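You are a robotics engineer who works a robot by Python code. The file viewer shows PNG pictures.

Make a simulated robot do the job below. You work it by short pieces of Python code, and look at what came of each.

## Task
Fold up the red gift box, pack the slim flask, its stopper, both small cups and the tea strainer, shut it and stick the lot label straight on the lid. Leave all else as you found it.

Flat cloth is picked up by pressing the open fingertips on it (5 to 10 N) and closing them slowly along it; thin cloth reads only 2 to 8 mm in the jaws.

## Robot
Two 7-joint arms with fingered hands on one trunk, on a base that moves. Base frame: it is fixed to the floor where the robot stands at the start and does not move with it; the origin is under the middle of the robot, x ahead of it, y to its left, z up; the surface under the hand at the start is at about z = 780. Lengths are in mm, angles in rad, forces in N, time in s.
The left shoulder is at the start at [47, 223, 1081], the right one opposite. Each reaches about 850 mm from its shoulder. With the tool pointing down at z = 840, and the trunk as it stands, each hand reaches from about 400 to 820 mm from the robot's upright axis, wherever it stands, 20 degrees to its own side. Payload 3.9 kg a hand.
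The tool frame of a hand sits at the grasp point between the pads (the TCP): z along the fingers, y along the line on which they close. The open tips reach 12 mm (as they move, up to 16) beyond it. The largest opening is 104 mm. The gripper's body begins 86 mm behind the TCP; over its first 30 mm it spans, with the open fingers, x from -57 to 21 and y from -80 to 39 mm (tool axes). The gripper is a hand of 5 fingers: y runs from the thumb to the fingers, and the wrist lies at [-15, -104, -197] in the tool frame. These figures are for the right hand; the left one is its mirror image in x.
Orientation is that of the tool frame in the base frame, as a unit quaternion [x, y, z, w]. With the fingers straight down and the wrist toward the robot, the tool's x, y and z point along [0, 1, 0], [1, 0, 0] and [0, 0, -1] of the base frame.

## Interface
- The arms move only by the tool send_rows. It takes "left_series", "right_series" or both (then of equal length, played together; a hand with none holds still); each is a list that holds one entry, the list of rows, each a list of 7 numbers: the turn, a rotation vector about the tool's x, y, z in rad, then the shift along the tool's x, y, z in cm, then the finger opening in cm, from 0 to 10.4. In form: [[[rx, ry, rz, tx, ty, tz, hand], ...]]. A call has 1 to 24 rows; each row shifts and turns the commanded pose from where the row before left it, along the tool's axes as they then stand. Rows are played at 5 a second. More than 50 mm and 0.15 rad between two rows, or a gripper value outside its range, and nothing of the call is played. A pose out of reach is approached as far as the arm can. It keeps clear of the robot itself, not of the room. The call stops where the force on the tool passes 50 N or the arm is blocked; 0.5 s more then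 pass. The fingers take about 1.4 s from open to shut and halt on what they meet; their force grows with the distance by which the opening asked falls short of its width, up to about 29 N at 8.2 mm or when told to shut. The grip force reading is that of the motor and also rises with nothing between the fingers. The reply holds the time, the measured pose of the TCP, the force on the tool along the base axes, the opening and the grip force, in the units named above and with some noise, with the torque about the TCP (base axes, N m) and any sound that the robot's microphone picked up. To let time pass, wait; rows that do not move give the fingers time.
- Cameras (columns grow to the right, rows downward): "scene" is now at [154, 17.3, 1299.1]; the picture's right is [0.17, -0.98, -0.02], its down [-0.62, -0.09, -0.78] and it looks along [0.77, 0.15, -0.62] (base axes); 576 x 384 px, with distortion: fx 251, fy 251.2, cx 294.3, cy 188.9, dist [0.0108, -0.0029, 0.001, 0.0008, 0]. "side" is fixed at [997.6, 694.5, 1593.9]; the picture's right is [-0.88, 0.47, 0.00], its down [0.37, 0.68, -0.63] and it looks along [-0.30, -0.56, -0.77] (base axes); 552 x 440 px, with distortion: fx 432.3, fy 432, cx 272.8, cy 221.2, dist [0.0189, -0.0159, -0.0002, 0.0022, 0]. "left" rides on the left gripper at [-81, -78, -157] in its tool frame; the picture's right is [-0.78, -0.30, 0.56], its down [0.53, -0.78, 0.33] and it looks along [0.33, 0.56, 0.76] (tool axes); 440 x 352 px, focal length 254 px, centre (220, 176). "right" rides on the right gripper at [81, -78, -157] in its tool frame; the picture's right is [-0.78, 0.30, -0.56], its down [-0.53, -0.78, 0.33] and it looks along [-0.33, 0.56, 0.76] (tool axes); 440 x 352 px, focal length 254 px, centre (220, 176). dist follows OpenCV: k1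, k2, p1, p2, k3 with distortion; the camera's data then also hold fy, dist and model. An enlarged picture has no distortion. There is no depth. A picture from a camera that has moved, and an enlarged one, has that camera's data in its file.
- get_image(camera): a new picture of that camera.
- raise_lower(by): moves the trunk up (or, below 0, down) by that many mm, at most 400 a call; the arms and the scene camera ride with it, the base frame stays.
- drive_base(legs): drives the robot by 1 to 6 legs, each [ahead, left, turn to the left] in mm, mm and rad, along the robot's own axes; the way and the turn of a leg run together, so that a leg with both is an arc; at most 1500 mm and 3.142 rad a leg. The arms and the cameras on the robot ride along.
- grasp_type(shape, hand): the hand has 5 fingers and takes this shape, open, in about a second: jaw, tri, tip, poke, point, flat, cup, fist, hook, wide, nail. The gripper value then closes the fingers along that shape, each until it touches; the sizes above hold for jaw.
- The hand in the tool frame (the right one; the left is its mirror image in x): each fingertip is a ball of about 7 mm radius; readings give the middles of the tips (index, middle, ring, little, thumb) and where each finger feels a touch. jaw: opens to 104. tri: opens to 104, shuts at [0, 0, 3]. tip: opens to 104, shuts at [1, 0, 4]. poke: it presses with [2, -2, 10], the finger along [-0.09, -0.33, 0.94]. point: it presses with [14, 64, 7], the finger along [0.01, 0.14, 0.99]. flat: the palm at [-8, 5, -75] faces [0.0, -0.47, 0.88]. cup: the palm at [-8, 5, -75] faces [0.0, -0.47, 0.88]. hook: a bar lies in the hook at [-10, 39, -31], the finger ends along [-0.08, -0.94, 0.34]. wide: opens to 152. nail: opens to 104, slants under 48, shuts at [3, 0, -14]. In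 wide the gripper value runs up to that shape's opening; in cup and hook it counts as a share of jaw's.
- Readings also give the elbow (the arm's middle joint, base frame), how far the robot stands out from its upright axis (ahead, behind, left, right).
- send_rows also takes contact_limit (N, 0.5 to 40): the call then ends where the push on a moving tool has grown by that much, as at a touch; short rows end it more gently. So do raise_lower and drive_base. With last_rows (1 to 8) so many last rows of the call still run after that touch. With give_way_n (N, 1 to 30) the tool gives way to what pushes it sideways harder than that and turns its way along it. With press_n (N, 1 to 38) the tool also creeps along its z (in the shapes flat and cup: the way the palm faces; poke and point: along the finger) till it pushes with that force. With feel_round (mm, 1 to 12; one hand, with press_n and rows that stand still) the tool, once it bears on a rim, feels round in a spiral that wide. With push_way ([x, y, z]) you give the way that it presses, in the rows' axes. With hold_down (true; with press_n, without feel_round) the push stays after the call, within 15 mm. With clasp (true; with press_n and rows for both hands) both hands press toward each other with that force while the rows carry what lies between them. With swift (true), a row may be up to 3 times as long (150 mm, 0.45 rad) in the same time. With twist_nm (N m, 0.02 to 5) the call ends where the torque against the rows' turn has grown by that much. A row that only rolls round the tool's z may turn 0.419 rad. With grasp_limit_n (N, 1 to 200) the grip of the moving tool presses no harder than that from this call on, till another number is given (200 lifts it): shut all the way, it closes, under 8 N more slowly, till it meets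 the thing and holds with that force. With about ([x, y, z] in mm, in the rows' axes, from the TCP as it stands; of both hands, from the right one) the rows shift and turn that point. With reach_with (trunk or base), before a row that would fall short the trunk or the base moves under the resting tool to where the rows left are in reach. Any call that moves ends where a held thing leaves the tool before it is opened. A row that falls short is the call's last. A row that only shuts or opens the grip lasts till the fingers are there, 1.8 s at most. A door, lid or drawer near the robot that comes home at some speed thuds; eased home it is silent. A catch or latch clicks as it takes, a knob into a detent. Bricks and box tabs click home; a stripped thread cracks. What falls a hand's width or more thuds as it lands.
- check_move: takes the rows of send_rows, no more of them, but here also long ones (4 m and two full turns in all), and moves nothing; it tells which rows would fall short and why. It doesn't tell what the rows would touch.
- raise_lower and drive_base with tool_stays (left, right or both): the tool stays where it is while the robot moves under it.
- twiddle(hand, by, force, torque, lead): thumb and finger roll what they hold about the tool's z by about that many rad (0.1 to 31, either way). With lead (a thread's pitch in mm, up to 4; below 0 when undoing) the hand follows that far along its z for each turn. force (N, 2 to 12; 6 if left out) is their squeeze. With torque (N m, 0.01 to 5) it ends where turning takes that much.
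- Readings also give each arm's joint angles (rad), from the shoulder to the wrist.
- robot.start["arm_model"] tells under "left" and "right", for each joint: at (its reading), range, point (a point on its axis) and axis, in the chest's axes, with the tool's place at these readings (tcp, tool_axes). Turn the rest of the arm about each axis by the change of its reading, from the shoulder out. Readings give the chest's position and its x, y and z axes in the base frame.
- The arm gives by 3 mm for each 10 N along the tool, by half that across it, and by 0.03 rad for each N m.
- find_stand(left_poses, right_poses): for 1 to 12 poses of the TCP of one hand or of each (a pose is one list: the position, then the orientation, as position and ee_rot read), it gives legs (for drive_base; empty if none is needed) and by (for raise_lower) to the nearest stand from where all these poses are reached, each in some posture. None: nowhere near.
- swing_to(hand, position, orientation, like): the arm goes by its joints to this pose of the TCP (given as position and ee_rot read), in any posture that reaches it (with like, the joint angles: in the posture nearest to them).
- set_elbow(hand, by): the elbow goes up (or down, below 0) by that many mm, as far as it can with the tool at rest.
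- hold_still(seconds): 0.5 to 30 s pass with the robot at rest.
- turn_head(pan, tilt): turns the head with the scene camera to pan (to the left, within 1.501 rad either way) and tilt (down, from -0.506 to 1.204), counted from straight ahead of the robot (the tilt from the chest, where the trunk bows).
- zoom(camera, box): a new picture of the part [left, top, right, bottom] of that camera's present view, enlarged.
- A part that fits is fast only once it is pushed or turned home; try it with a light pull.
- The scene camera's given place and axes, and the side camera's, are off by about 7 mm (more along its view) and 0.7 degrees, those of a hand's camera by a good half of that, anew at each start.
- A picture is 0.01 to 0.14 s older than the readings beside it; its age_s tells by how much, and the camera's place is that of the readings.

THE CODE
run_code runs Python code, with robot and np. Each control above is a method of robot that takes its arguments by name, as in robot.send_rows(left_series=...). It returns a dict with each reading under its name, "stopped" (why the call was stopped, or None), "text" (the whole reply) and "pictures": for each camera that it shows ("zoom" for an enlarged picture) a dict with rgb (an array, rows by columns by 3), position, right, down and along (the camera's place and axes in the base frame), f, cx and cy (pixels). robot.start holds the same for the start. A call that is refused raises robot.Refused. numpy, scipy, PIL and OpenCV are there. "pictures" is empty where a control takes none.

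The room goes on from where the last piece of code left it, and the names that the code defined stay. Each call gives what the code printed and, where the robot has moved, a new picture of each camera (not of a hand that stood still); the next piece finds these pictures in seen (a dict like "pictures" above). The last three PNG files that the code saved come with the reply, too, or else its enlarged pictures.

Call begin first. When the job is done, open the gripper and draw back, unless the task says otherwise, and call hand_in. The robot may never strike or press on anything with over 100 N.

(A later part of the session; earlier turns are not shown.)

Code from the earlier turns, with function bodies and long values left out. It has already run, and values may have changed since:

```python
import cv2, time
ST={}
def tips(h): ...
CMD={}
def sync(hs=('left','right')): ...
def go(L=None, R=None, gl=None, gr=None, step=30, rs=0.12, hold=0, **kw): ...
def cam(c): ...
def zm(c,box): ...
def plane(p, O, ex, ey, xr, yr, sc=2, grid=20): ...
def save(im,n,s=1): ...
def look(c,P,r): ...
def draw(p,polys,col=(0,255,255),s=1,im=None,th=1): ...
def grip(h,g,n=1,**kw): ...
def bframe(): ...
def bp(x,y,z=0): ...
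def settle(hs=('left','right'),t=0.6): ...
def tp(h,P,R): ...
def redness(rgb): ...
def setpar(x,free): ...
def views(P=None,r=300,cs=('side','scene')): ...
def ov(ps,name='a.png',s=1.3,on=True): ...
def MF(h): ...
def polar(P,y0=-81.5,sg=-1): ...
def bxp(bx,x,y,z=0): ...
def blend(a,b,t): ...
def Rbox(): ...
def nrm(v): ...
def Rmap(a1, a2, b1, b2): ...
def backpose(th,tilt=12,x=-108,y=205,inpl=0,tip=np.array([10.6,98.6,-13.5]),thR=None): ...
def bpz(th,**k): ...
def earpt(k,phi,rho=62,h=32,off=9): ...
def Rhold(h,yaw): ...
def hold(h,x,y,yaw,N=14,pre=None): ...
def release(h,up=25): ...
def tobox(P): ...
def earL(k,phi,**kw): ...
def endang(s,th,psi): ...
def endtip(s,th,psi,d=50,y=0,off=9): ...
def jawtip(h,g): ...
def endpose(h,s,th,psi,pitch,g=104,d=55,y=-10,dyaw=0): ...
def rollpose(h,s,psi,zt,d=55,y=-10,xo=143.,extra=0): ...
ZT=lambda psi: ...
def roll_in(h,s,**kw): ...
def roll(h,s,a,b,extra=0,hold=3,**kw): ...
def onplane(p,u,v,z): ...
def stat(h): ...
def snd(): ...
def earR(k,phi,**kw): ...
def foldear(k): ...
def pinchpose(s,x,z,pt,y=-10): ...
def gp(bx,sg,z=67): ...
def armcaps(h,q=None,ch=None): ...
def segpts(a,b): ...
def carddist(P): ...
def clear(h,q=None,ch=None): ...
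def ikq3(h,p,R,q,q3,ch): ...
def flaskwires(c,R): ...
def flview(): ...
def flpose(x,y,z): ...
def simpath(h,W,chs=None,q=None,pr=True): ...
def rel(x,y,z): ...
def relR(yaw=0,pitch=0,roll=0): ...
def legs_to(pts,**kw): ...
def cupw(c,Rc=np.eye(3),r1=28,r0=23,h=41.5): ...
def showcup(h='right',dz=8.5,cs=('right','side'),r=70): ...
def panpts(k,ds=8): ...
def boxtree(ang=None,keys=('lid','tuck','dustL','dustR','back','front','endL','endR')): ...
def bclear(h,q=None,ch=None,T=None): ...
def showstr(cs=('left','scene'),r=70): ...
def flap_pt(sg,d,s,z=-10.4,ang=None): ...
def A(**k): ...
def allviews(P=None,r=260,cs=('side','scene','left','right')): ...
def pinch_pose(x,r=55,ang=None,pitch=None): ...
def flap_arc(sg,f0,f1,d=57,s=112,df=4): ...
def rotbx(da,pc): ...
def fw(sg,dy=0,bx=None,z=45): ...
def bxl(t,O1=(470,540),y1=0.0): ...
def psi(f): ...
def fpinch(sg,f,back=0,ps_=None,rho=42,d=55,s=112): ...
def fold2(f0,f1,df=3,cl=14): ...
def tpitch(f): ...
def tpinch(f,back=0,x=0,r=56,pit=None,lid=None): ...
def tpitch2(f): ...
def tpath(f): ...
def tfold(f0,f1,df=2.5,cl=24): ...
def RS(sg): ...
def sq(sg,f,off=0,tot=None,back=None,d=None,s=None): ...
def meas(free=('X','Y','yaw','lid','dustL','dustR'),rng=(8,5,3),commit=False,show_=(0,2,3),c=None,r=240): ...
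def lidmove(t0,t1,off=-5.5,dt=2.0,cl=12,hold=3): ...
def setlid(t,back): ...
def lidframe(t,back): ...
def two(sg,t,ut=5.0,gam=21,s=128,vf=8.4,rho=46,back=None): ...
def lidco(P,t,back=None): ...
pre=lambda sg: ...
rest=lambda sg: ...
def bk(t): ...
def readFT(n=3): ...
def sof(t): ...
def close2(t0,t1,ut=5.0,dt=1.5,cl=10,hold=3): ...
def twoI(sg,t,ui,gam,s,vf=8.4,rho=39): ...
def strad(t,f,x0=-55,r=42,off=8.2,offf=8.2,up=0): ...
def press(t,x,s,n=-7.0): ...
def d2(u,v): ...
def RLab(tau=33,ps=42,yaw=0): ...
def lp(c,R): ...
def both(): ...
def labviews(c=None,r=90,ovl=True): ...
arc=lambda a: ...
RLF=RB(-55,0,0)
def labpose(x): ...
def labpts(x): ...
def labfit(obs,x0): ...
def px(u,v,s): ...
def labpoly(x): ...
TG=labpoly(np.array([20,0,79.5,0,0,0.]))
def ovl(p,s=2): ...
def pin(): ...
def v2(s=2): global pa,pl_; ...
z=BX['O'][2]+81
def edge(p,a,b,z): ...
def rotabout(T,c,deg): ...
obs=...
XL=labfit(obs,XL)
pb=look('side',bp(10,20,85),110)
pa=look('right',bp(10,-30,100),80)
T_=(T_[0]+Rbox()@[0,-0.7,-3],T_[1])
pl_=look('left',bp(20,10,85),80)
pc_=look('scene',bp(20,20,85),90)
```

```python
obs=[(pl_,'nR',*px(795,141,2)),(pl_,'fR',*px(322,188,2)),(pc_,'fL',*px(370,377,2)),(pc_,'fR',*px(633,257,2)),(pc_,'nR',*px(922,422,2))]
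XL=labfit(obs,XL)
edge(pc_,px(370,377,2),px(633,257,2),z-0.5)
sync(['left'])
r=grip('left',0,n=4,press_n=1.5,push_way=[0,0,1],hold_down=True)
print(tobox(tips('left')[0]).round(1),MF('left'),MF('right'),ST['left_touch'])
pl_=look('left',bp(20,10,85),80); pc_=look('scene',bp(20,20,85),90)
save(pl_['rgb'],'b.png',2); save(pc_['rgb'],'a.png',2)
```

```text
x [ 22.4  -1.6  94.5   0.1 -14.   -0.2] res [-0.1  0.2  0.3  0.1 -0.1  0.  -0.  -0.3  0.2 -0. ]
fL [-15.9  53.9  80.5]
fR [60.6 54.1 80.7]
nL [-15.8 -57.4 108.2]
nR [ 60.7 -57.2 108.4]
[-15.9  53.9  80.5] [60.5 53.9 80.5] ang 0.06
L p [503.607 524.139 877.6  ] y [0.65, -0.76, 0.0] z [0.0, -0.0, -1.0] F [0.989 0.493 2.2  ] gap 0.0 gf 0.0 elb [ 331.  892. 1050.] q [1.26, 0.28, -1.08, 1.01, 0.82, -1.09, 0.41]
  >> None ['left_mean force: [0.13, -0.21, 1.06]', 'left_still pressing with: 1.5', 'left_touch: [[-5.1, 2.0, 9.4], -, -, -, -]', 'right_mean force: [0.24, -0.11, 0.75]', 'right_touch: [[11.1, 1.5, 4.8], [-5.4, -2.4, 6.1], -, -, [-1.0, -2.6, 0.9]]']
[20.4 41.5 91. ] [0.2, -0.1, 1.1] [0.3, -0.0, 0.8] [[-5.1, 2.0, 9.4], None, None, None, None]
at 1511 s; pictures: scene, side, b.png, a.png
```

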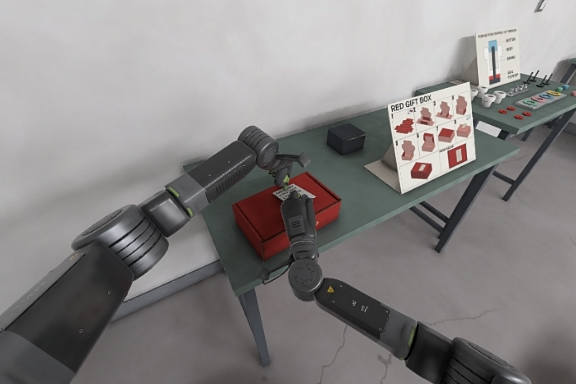

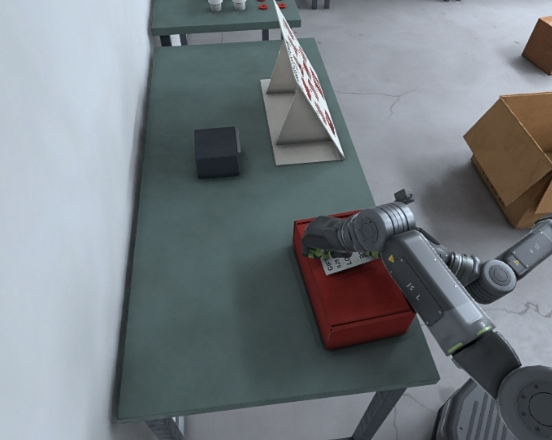

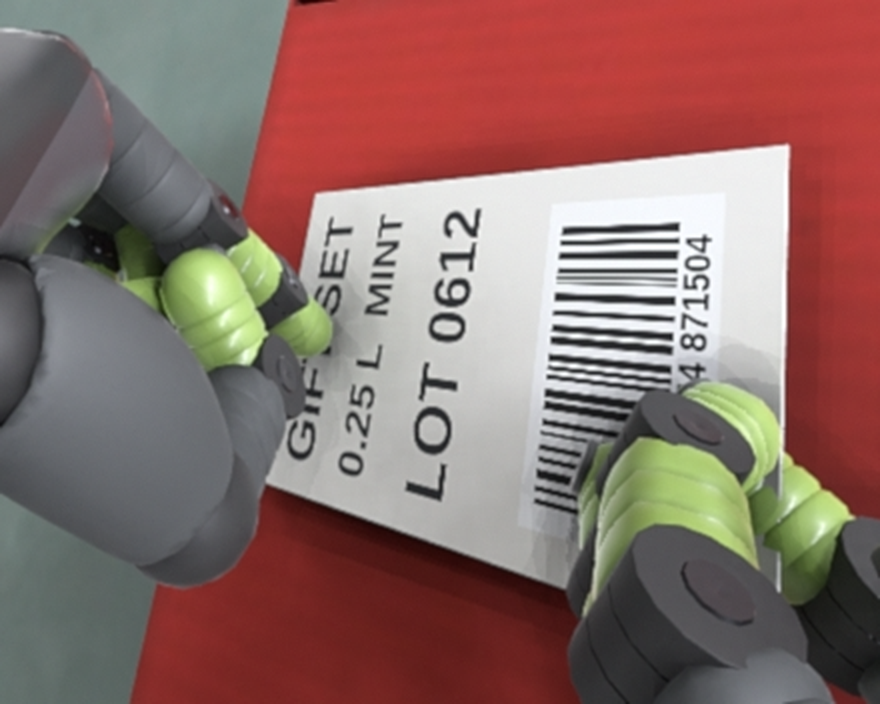

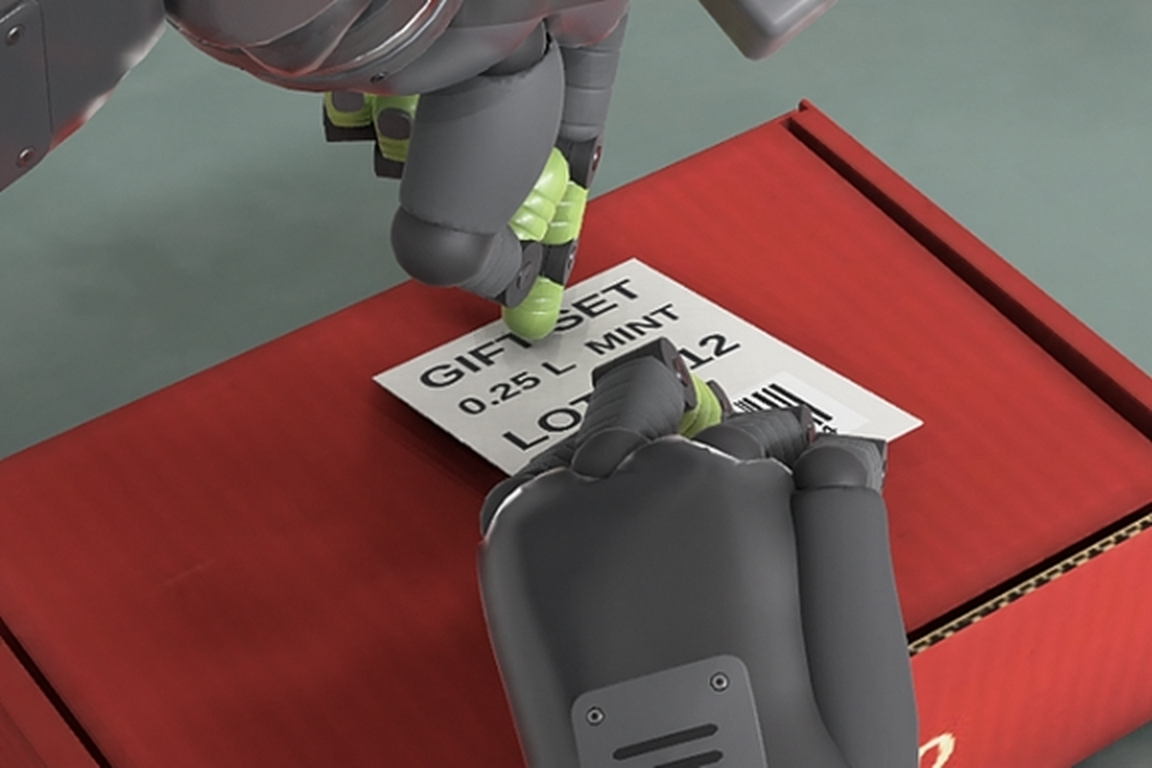

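```python
r=grip('right',9,n=5)
print(pin(),MF('right'),MF('left'),ST['right_touch'],[tobox(t).round(1) for t in tips('right')])
pl_=look('left',bp(20,10,85),80); pc_=look('scene',bp(20,20,85),90); pa=look('right',bp(10,-30,100),80)
save(pl_['rgb'],'b.png',2); save(pc_['rgb'],'a.png',2); save(pa['rgb'],'c.png',2)
```

```text
R p [412.323 529.228 891.1  ] y [0.55, 0.08, 0.83] z [0.69, -0.61, -0.4] F [-0.591  0.414 -0.5  ] gap 9.3 gf 0.0 elb [-62. 500. 904.] q [0.73, 0.14, -1.2, 1.43, -1.12, -0.96, 1.28]
  >> None ['left_mean force: [0.14, 0.42, 1.92]', 'left_still pressing with: 1.5', 'left_touch: [[-4.5, 4.9, 10.4], -, -, -, -]', 'right_mean force: [0.2, -0.16, 0.03]']
(array([  7.5, -43.9, 104.4]), array([-0.23, -0.5 ,  0.37])) [0.2, -0.1, 0.0] [-0.0, 0.4, 1.9] [[11.1, 1.5, 4.8], [-5.4, -2.4, 6.1], None, None, [-1.0, -2.6, 0.9]] [array([  2.6, -29.9, 110.1]), array([ 13.9, -45.9, 115. ]), array([ -19.1, -102. ,  138.2]), array([ -12.9, -111.7,  144.4]), array([  7.4, -49.2,  93.9])]
at 1513 s; pictures: scene, right, side, b.png, a.png, c.png
```

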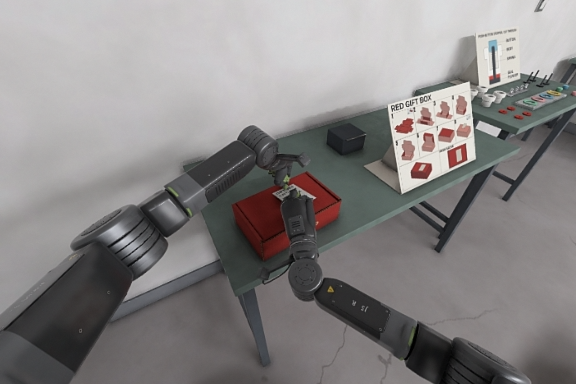

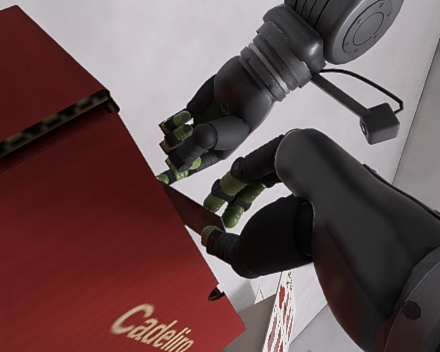

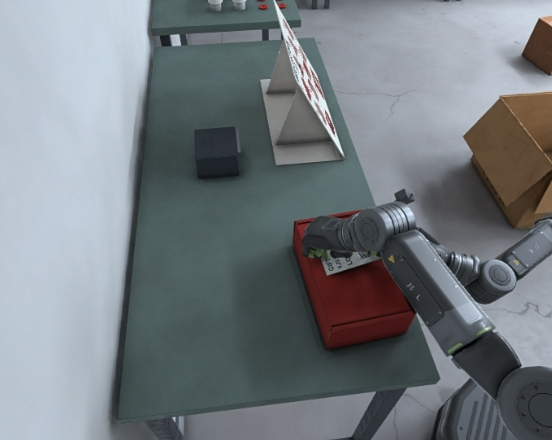

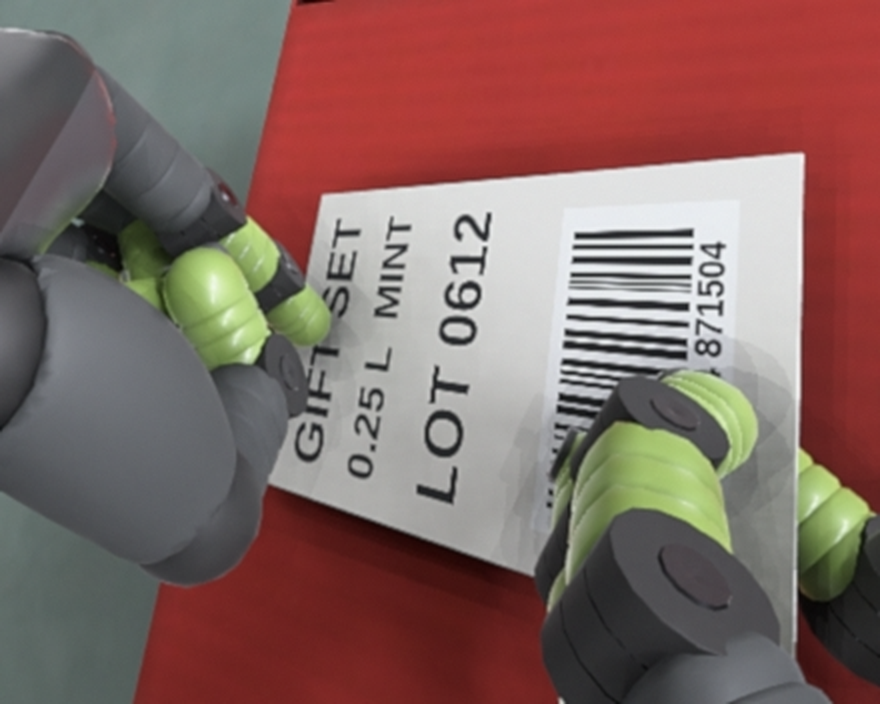

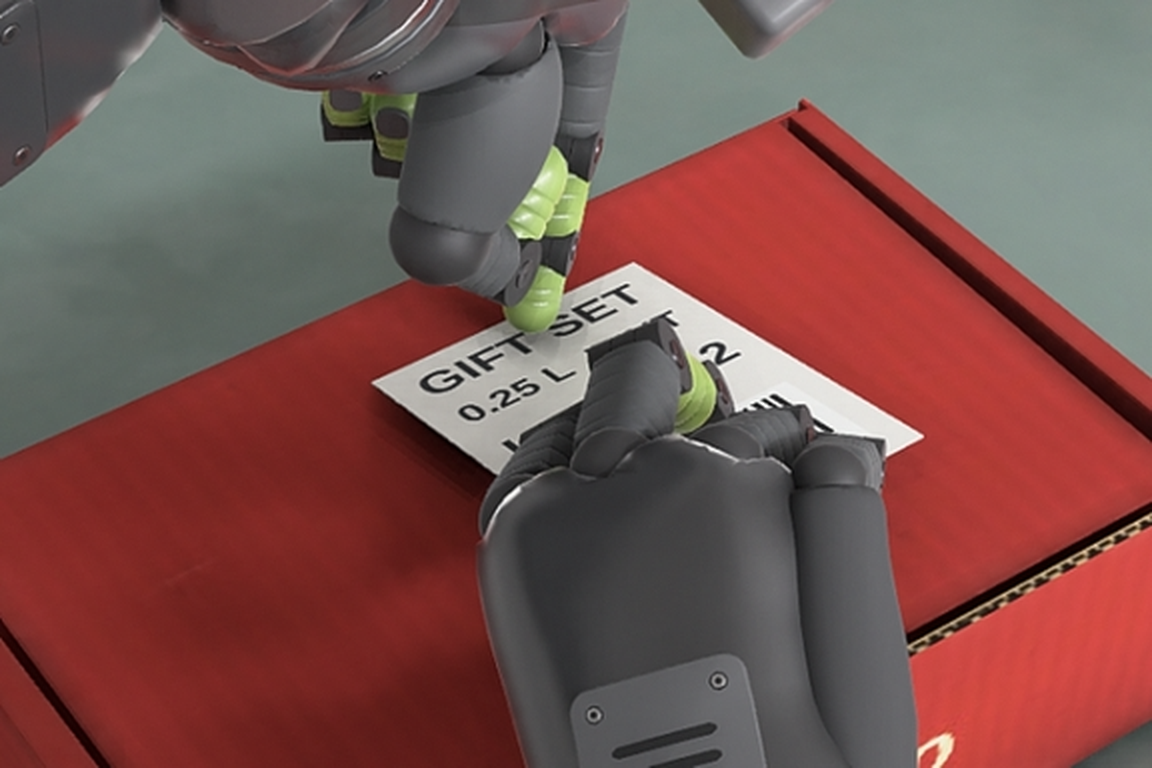

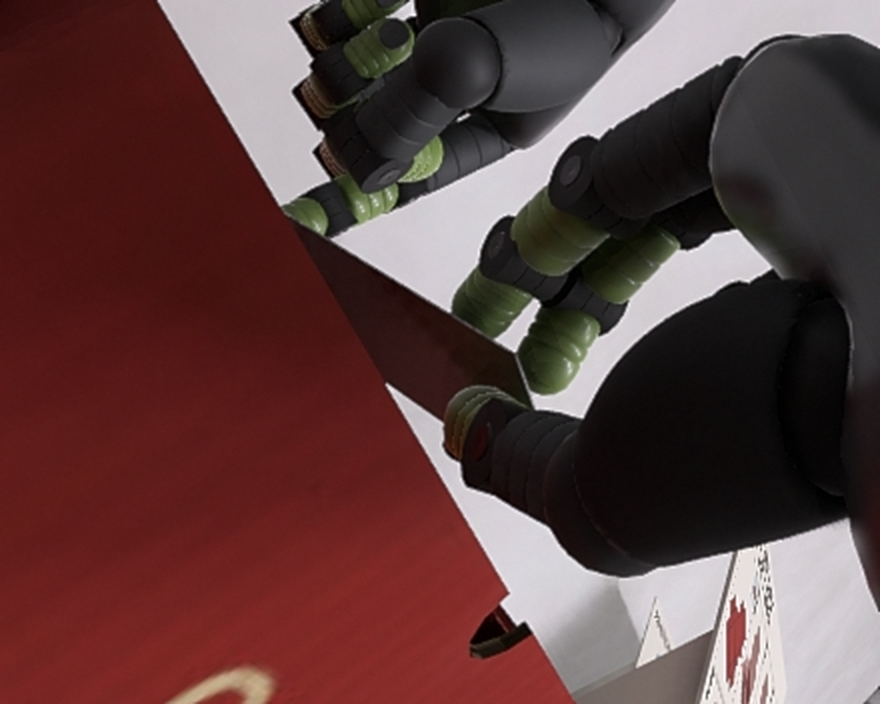

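```python
T_=CMD['right']
r=go(R=[(T_[0]+Rbox()@[0,-24,0.5],T_[1])],step=1.5,hold=2,contact_limit=2)
print(pin(),MF('right'),MF('left'),snd())
pl_=look('left',bp(20,10,85),80); pc_=look('scene',bp(20,20,85),90); pa=look('right',bp(10,-30,100),80)
save(pl_['rgb'],'b.png',2); save(pc_['rgb'],'a.png',2); save(pa['rgb'],'c.png',2)
```

```text
R p [386.456 527.3   888.4  ] y [0.55, 0.08, 0.83] z [0.69, -0.61, -0.4] F [ 0.741 -0.248  0.5  ] gap 9.5 gf 0.0 elb [-85. 487. 894.] q [0.68, 0.2, -1.2, 1.53, -1.12, -0.97, 1.25]
  >> None ['left_mean force: [-0.07, -0.31, 0.5]', 'left_still pressing with: 1.5', 'left_touch: [[-5.1, 2.7, 11.5], -, -, -, -]', 'right_mean force: [-0.2, -0.15, 0.13]']
(array([  6.9, -69.8, 101.7]), array([-0.23, -0.5 ,  0.37])) [-0.1, -0.2, 0.1] [0.0, -0.3, 0.5] []
at 1517 s; pictures: scene, right, side, b.png, a.png, c.png
```

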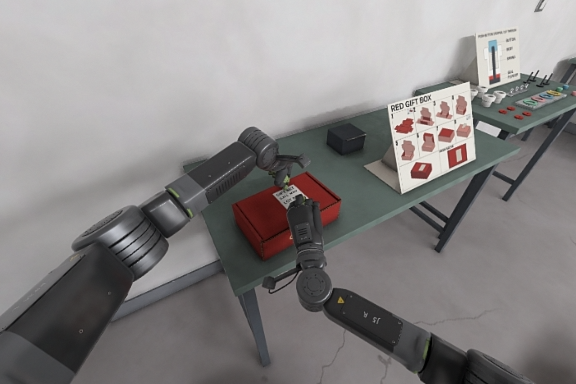

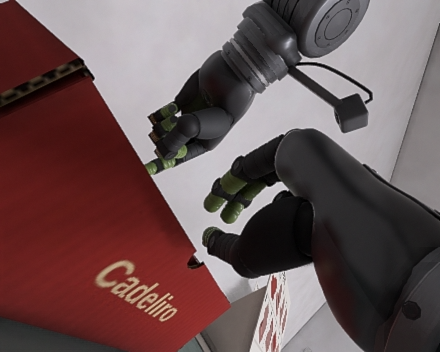

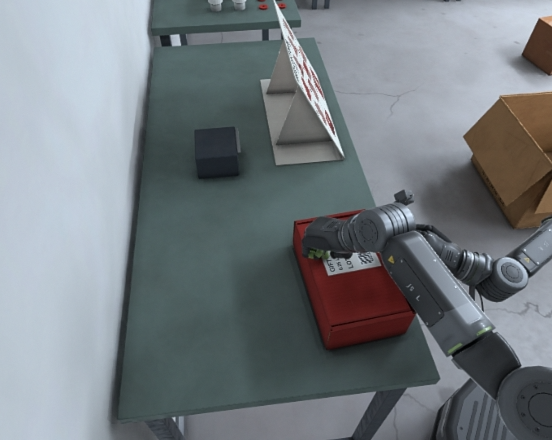

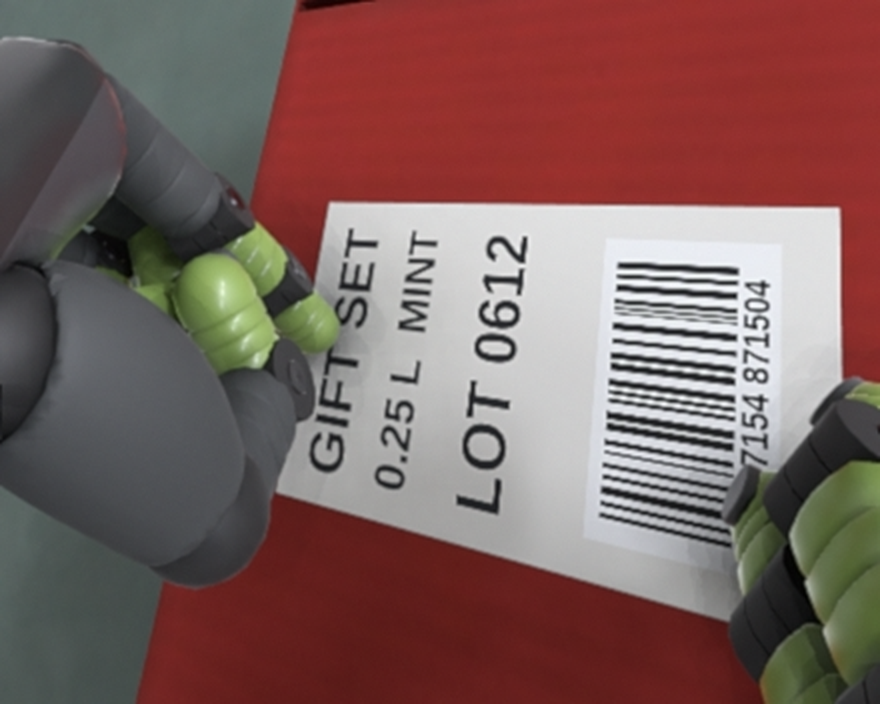

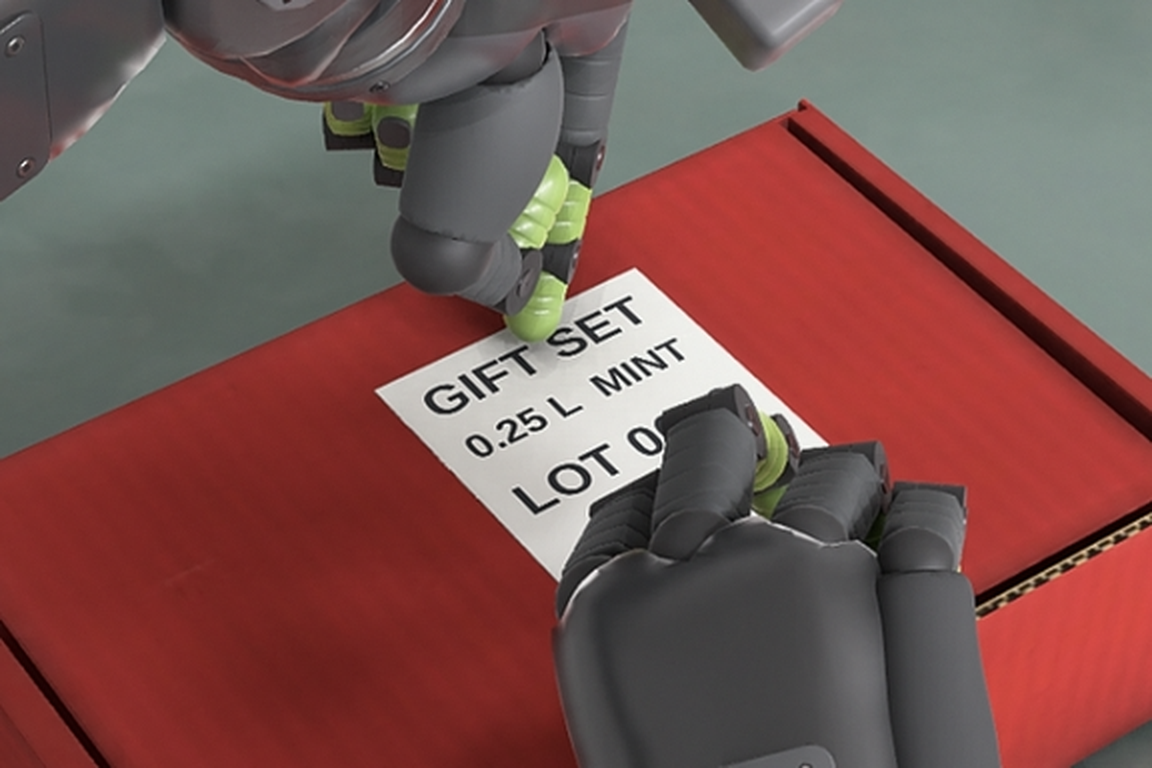

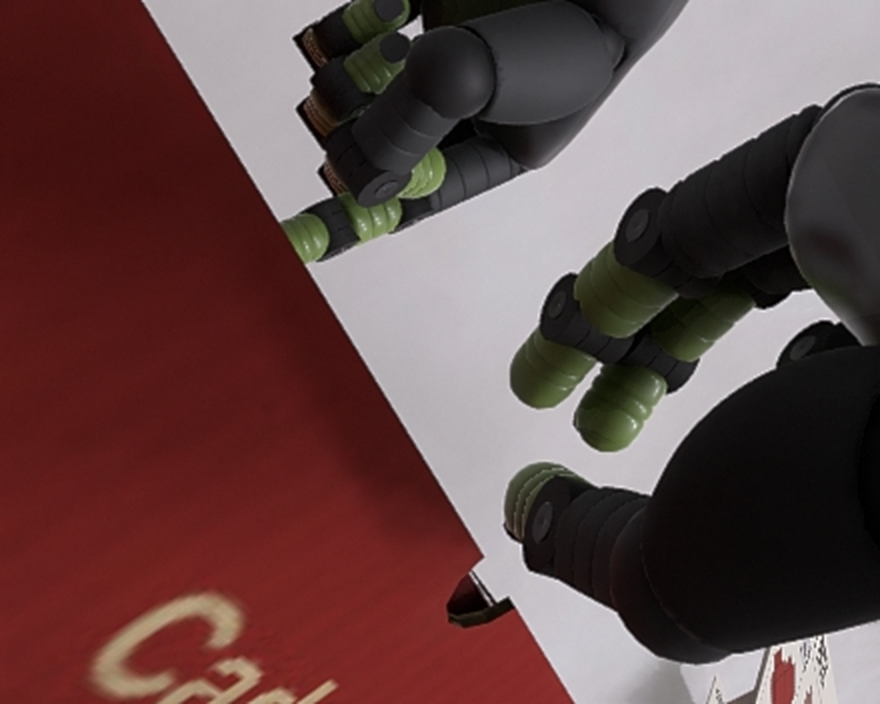

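```python
sync(['right']); T_=CMD['right']
W=[(T_[0]+Rbox()@[0,-2,45],T_[1]),(T_[0]+Rbox()@[40,-90,80],T_[1]),(T_[0]+Rbox()@[150,-170,80],T_[1])]
simpath('right',W)
r=go(R=W[0],step=6,contact_limit=3,verbose=False)
print(r['stopped'])
r=go(R=W[1:],step=25)
sync(['left']); T_=CMD['left']
r=go(L=(T_[0]+[0,0,25],T_[1]),step=5,hold=1)
pl_=cam('left'); pc_=look('scene',bp(0,0,80),130)
ex,ey=bframe()
save(np.hstack([plane(p,bp(0,0,80),ex,ey,(-150,150),(-100,100),3,20) for p in (pl_,pc_)]),'a.png')
```

```text
[384. 527. 933.] err 0.0 mj 0.61 elb [-81. 482. 902.] {'upper': 511, 'fore': 474, 'wrist': 461, 'hand': 389, 'cam': 514}
[301. 479. 968.] err 0.0 mj 0.52 elb [-157.  428.  912.] {'upper': 520, 'fore': 480, 'wrist': 467, 'hand': 386, 'cam': 511}
[231. 362. 968.] err 0.0 mj 0.46 elb [-260.  377.  964.] {'upper': 566, 'fore': 446, 'wrist': 425, 'hand': 336, 'cam': 443}
None
R p [234.56  364.932 968.8  ] y [0.55, 0.08, 0.83] z [0.69, -0.61, -0.4] F [-0.793  0.657  0.2  ] gap 9.6 gf 0.1 elb [-260.  375.  965.] q [0.59, 0.87, -0.95, 2.06, -0.85, -0.82, 1.26]
  >> None ['left_still pressing with: 1.5']
L p [503.622 523.823 896.7  ] y [0.65, -0.76, 0.0] z [0.0, -0.0, -1.0] F [-0.156  1.227 -0.7  ] gap 0.0 gf 0.1 elb [ 332.  893. 1055.] q [1.29, 0.29, -1.06, 1.04, 0.83, -1.13, 0.41]
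at 1526 s; pictures: scene, right, left, side, a.png
```

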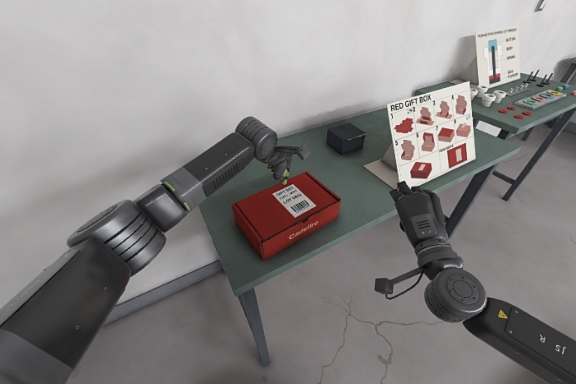

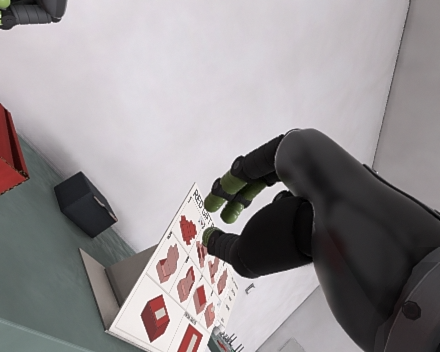

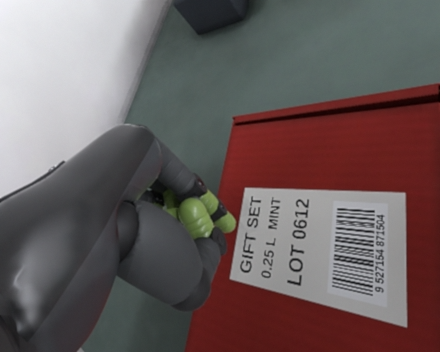

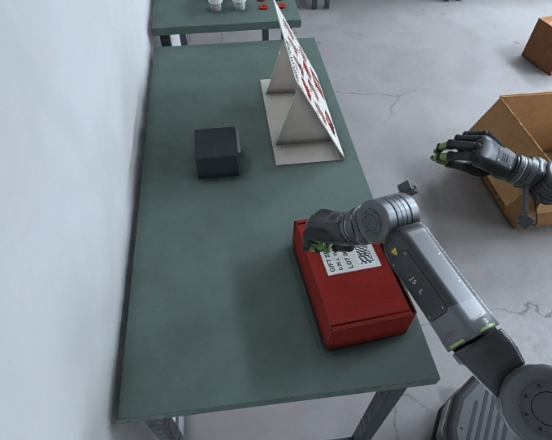

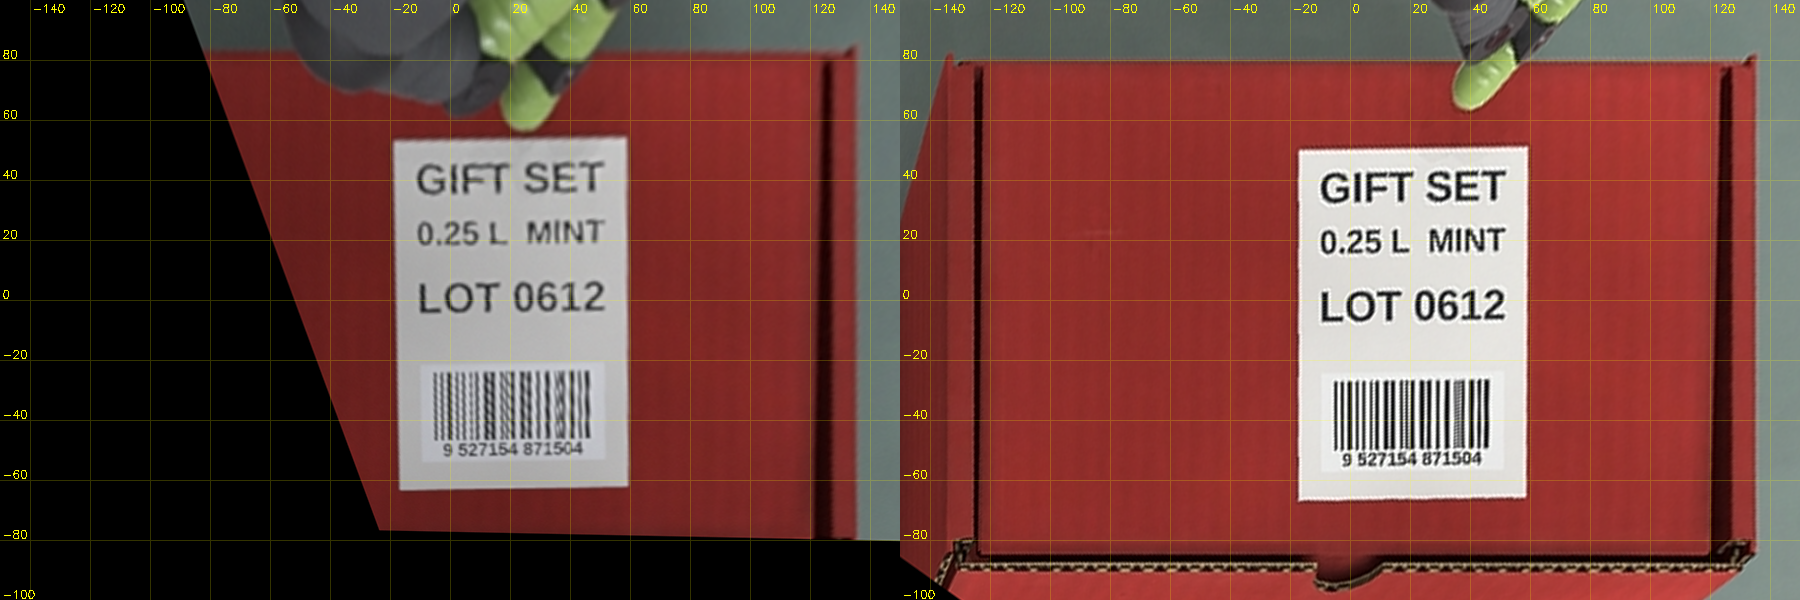

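```python
p=zm('scene',[405,120,495,190]); save(p['rgb'],'a.png',2)
p=zm('scene',[380,80,500,200]); save(p['rgb'],'b.png',2)
```

```text
at 1526 s; pictures: a.png, b.png
```

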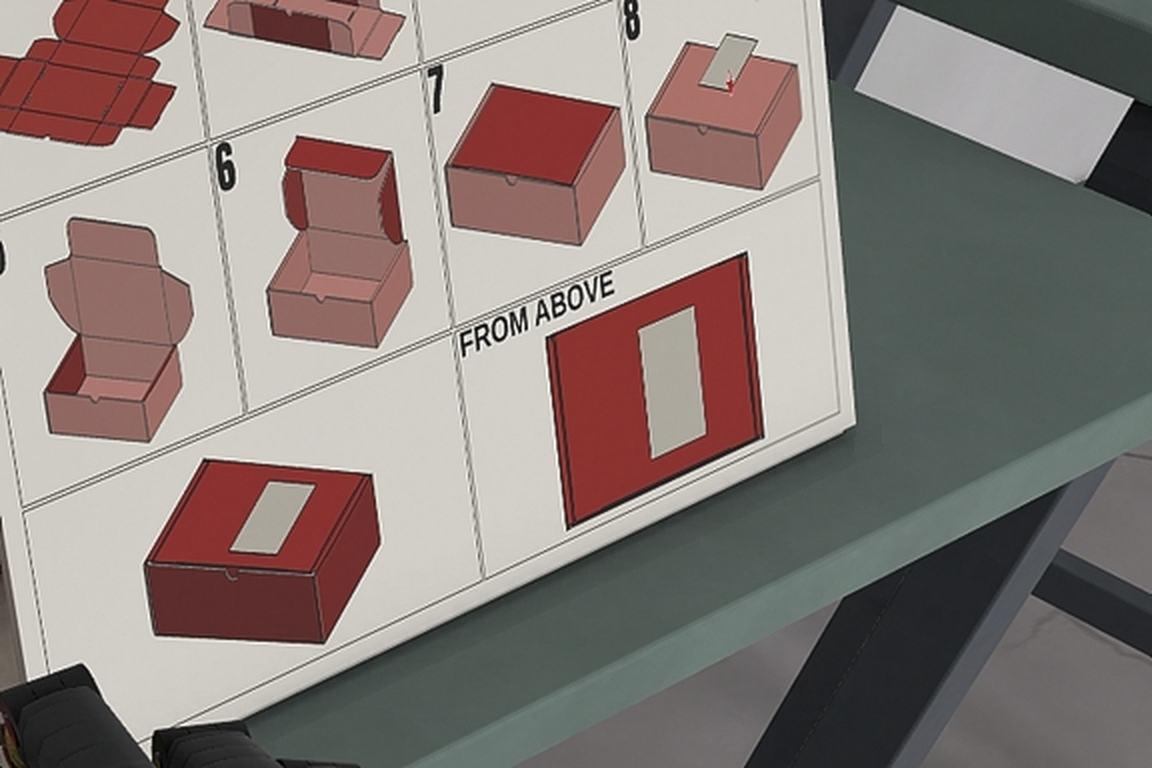

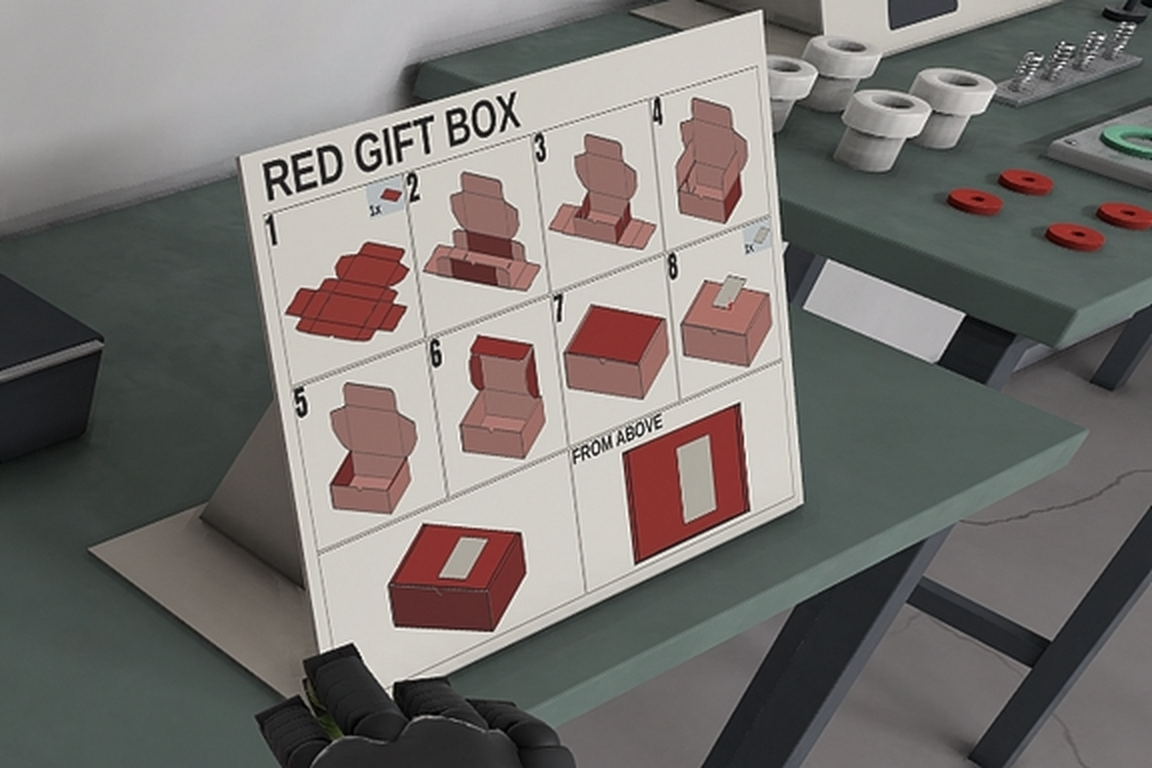

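```python
H=cv2.getPerspectiveTransform(np.float32([(545,338),(747,252),(764,437),(568,530)]),np.float32([(-134,81),(134,81),(134,-87),(-134,-87)]))
c=cv2.perspectiveTransform(np.float32([[(639,330),(693,306),(707,434),(653,459)]]),H)[0]; print(c.round(1),c.mean(0))
pc_=look('scene',bp(0,0,80),130); pl_=look('left',bp(20,-5,80),90)
# lid plane with its slope
ez=np.array([0,0,1.]); eyl=ey*np.cos(np.radians(1.2))+ez*np.sin(np.radians(1.2))
def labmeas(p,O=None):
    sc=4; im=plane(p,bp(0,0,80) if O is None else O,ex,eyl,(-150,150),(-100,100),sc,0)
    m=(im[...,1].astype(int)>120)&(np.abs(im[...,0].astype(int)-im[...,1])<25)&(np.abs(im[...,2].astype(int)-im[...,1])<30)
    m[:int(35*sc)]=0; m[int(180*sc):]=0; m[:,:int(110*sc)]=0; m[:,int(235*sc):]=0
    cs,_=cv2.findContours(m.astype('u1'),cv2.RETR_EXTERNAL,cv2.CHAIN_APPROX_NONE); cc=max(cs,key=cv2.contourArea)[:,0,:]/sc
    P=np.c_[cc[:,0]-150,100-cc[:,1]]; c=(P.max(0)+P.min(0))/2; d=P-c; out=[]
    for ax,sg in ((0,-1),(0,1),(1,1),(1,-1)):
        o=1-ax; hw=(P.max(0)-P.min(0))/2
        s=(d[:,ax]*sg>hw[ax]-4)&(np.abs(d[:,o])<hw[o]-6); k,b=np.polyfit(P[s,o]-c[o],P[s,ax],1)
        out.append((round(b,1),round(np.degrees(np.arctan(k))*(1 if ax else -1),2)))
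    print('L,R,far,near',out); return im
a=labmeas(pc_); b=labmeas(pl_)
save(np.vstack([a,b]),'a.png',0.8)
```

```text
[[-16.9  54.3]
 [ 55.7  54.8]
 [ 57.3 -60.7]
 [-16.7 -60.5]] [19.848 -2.996]
L,R,far,near [(np.float64(-16.7), np.float64(0.59)), (np.float64(58.4), np.float64(0.53)), (np.float64(49.0), np.float64(0.78)), (np.float64(-64.7), np.float64(0.88))]
L,R,far,near [(np.float64(-17.7), np.float64(0.87)), (np.float64(58.5), np.float64(0.75)), (np.float64(52.5), np.float64(0.78)), (np.float64(-62.4), np.float64(0.89))]
at 1526 s; pictures: a.png
```

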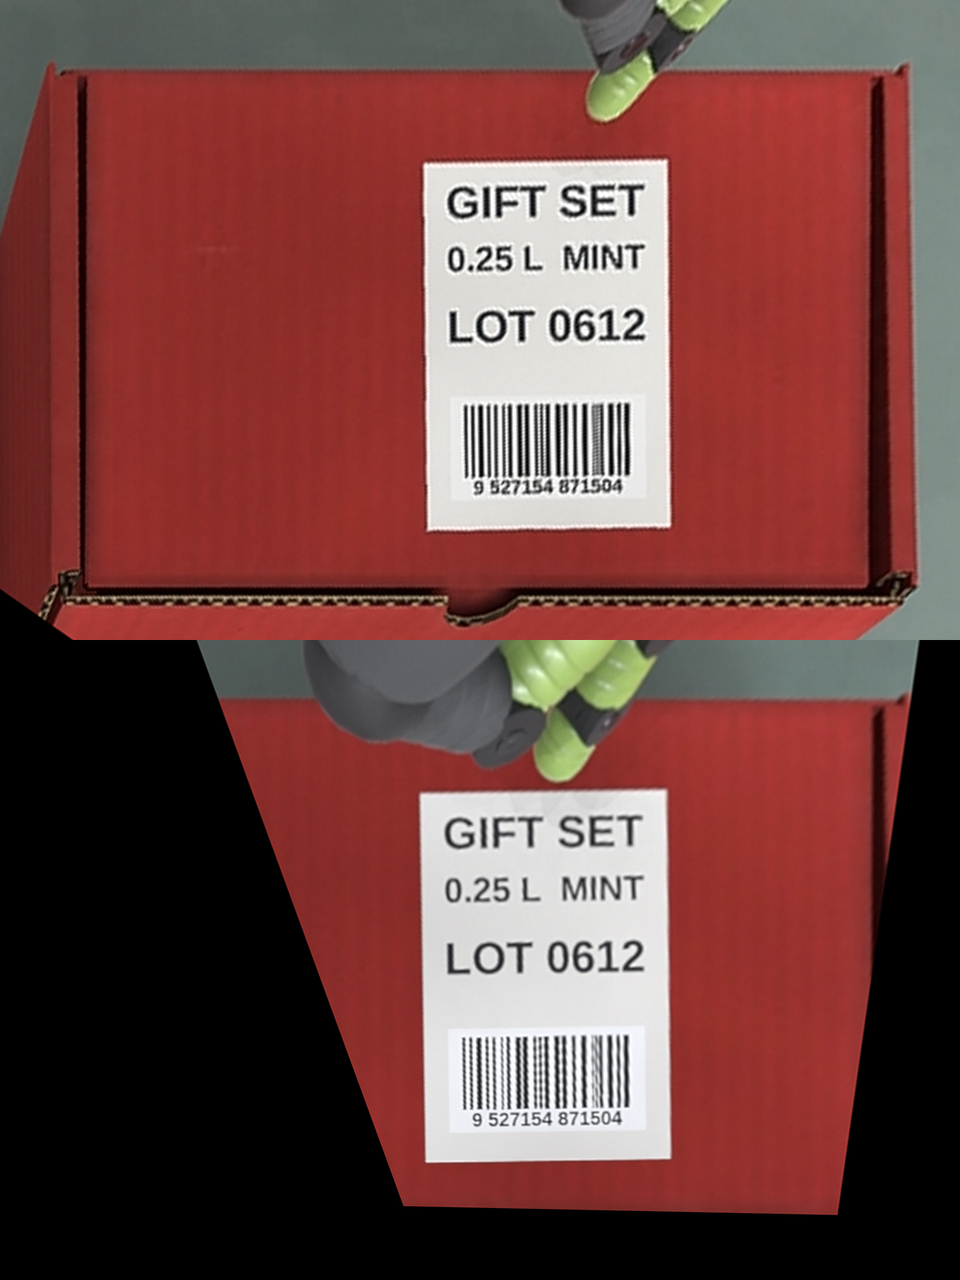

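```python
def lidz(y): return 80.7-(57-y)*2.2/97
def presspt(x,y,F=6,n=7):
    settle(('left',),0.5)
    go(L=tp('left',bp(x,y,lidz(y)+7+10),RLF),step=12,hold=1,verbose=False)
    settle(('left',),0.5)
    r=go(L=tp('left',bp(x,y,lidz(y)+7-4),RLF),step=1.5,contact_limit=1.5,verbose=False)
    z0=tobox(tips('left')[0]).round(1)
    r=grip('left',0,n=n,press_n=F,push_way=[0,0,1],verbose=False)
    print((x,y),'touch',z0,'pressed',tobox(tips('left')[0]).round(1),'F',MF('left'),ST.get('left_touch'),r['stopped'],snd())
    sync(['left']); T_=CMD['left']
    go(L=(T_[0]+[0,0,13],T_[1]),step=5,verbose=False)
presspt(20.5,-6,6,10)
pl_=look('left',bp(20,-5,80),90); pc_=look('scene',bp(0,0,80),130)
save(pc_['rgb'],'a.png',2)
```

```text
(20.5, -6) touch [17.5 -6.9 86.2] pressed [18.2 -5.5 85.7] F [-0.2, 0.4, 5.6] [[-4.5, 3.2, 11.2], None, None, None, None] None []
at 1535 s; pictures: scene, left, side, a.png
```

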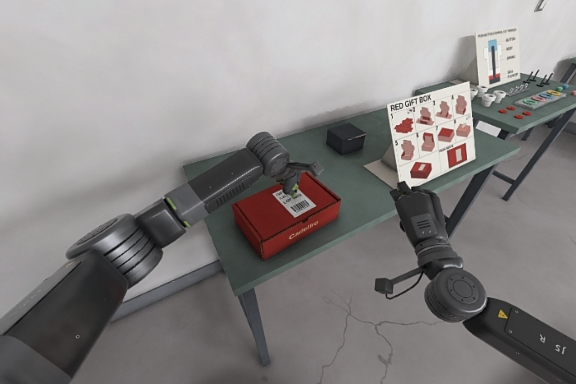

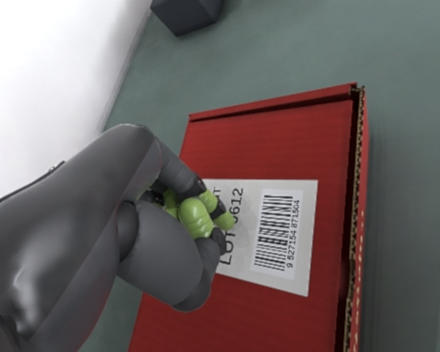

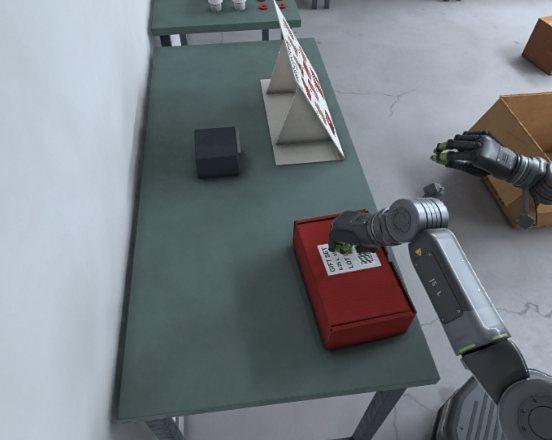

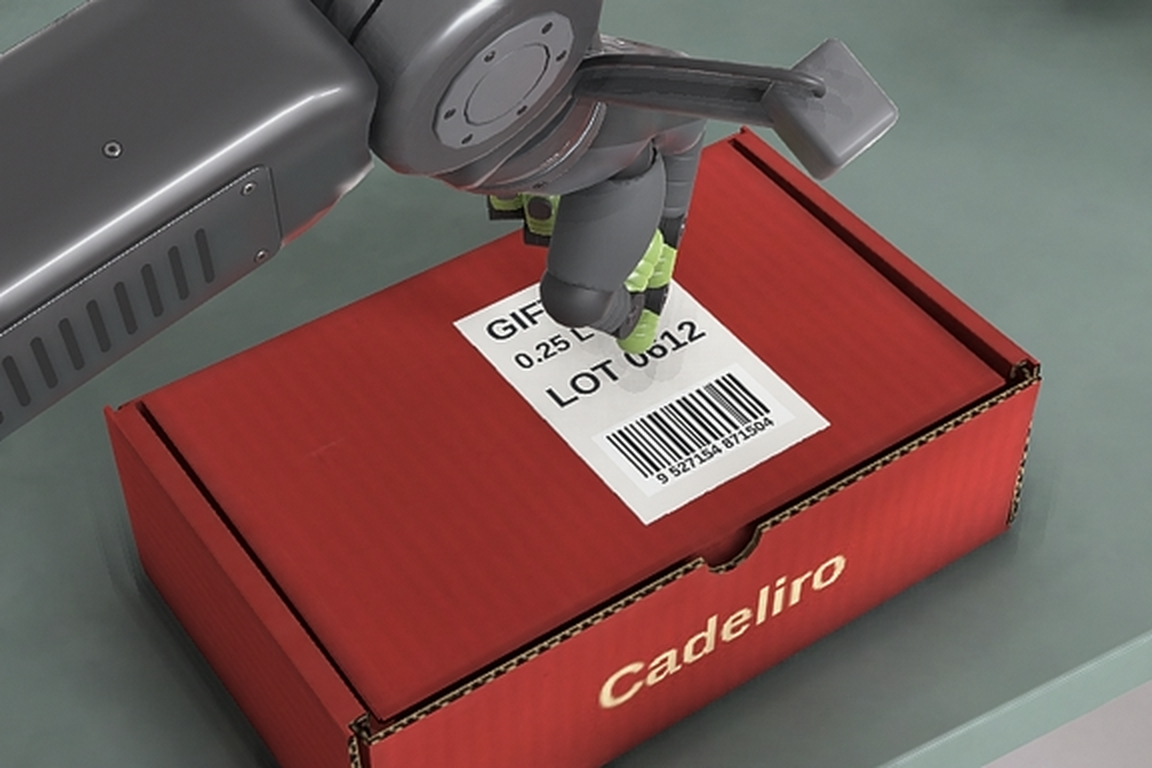

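```python
for x,y in [(21,38),(48,39),(48,-6),(48,-52),(21,-52),(-6,-52),(-6,-6),(-6,39)]:
    presspt(x,y,6,7)
pc_=look('scene',bp(0,0,80),130)
save(pc_['rgb'],'a.png',2)
```

```text
(21, 38) touch [21.7 38.9 85.9] pressed [21.9 36.5 85.7] F [1.2, 0.2, 5.0] [[-4.7, 2.0, 10.4], None, None, None, None] None []
(48, 39) touch [48.7 39.8 86.2] pressed [48.4 38.7 85.7] F [0.0, -0.5, 4.7] [[-5.0, 2.7, 10.2], None, None, None, None] None []
(48, -6) touch [45.8 -8.1 85.5] pressed [47.2 -5.  85.3] F [-0.3, -0.1, 5.4] [[-5.1, 1.6, 11.6], None, None, None, None] None []
(48, -52) touch [ 49.8 -53.2  85.1] pressed [ 50.3 -51.9  82.4] F [1.0, 0.1, 4.5] [[-5.0, 3.0, 11.3], None, None, None, None] None []
(21, -52) touch [ 21.2 -50.1  83.1] pressed [ 16.3 -57.2  84.3] F [0.9, -0.7, 3.8] [[-6.3, -4.0, 8.6], None, None, None, None] None []
(-6, -52) touch [ -5.9 -52.8  84.1] pressed [ -9.9 -58.7  83.4] F [0.9, -0.8, 3.9] [[-6.1, -4.6, 8.0], None, None, None, None] None []
(-6, -6) touch [-8.6 -8.4 83.6] pressed [-6.5 -6.8 84.3] F [0.1, 0.9, 4.9] [[-4.5, 3.0, 10.4], None, None, None, None] None []
(-6, 39) touch [-8.1 38.7 85.9] pressed [-6.7 38.7 87.7] F [0.5, -0.5, 4.8] [[-6.2, 2.0, 9.8], None, None, None, None] None []
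at 1595 s; pictures: scene, left, side, a.png
```

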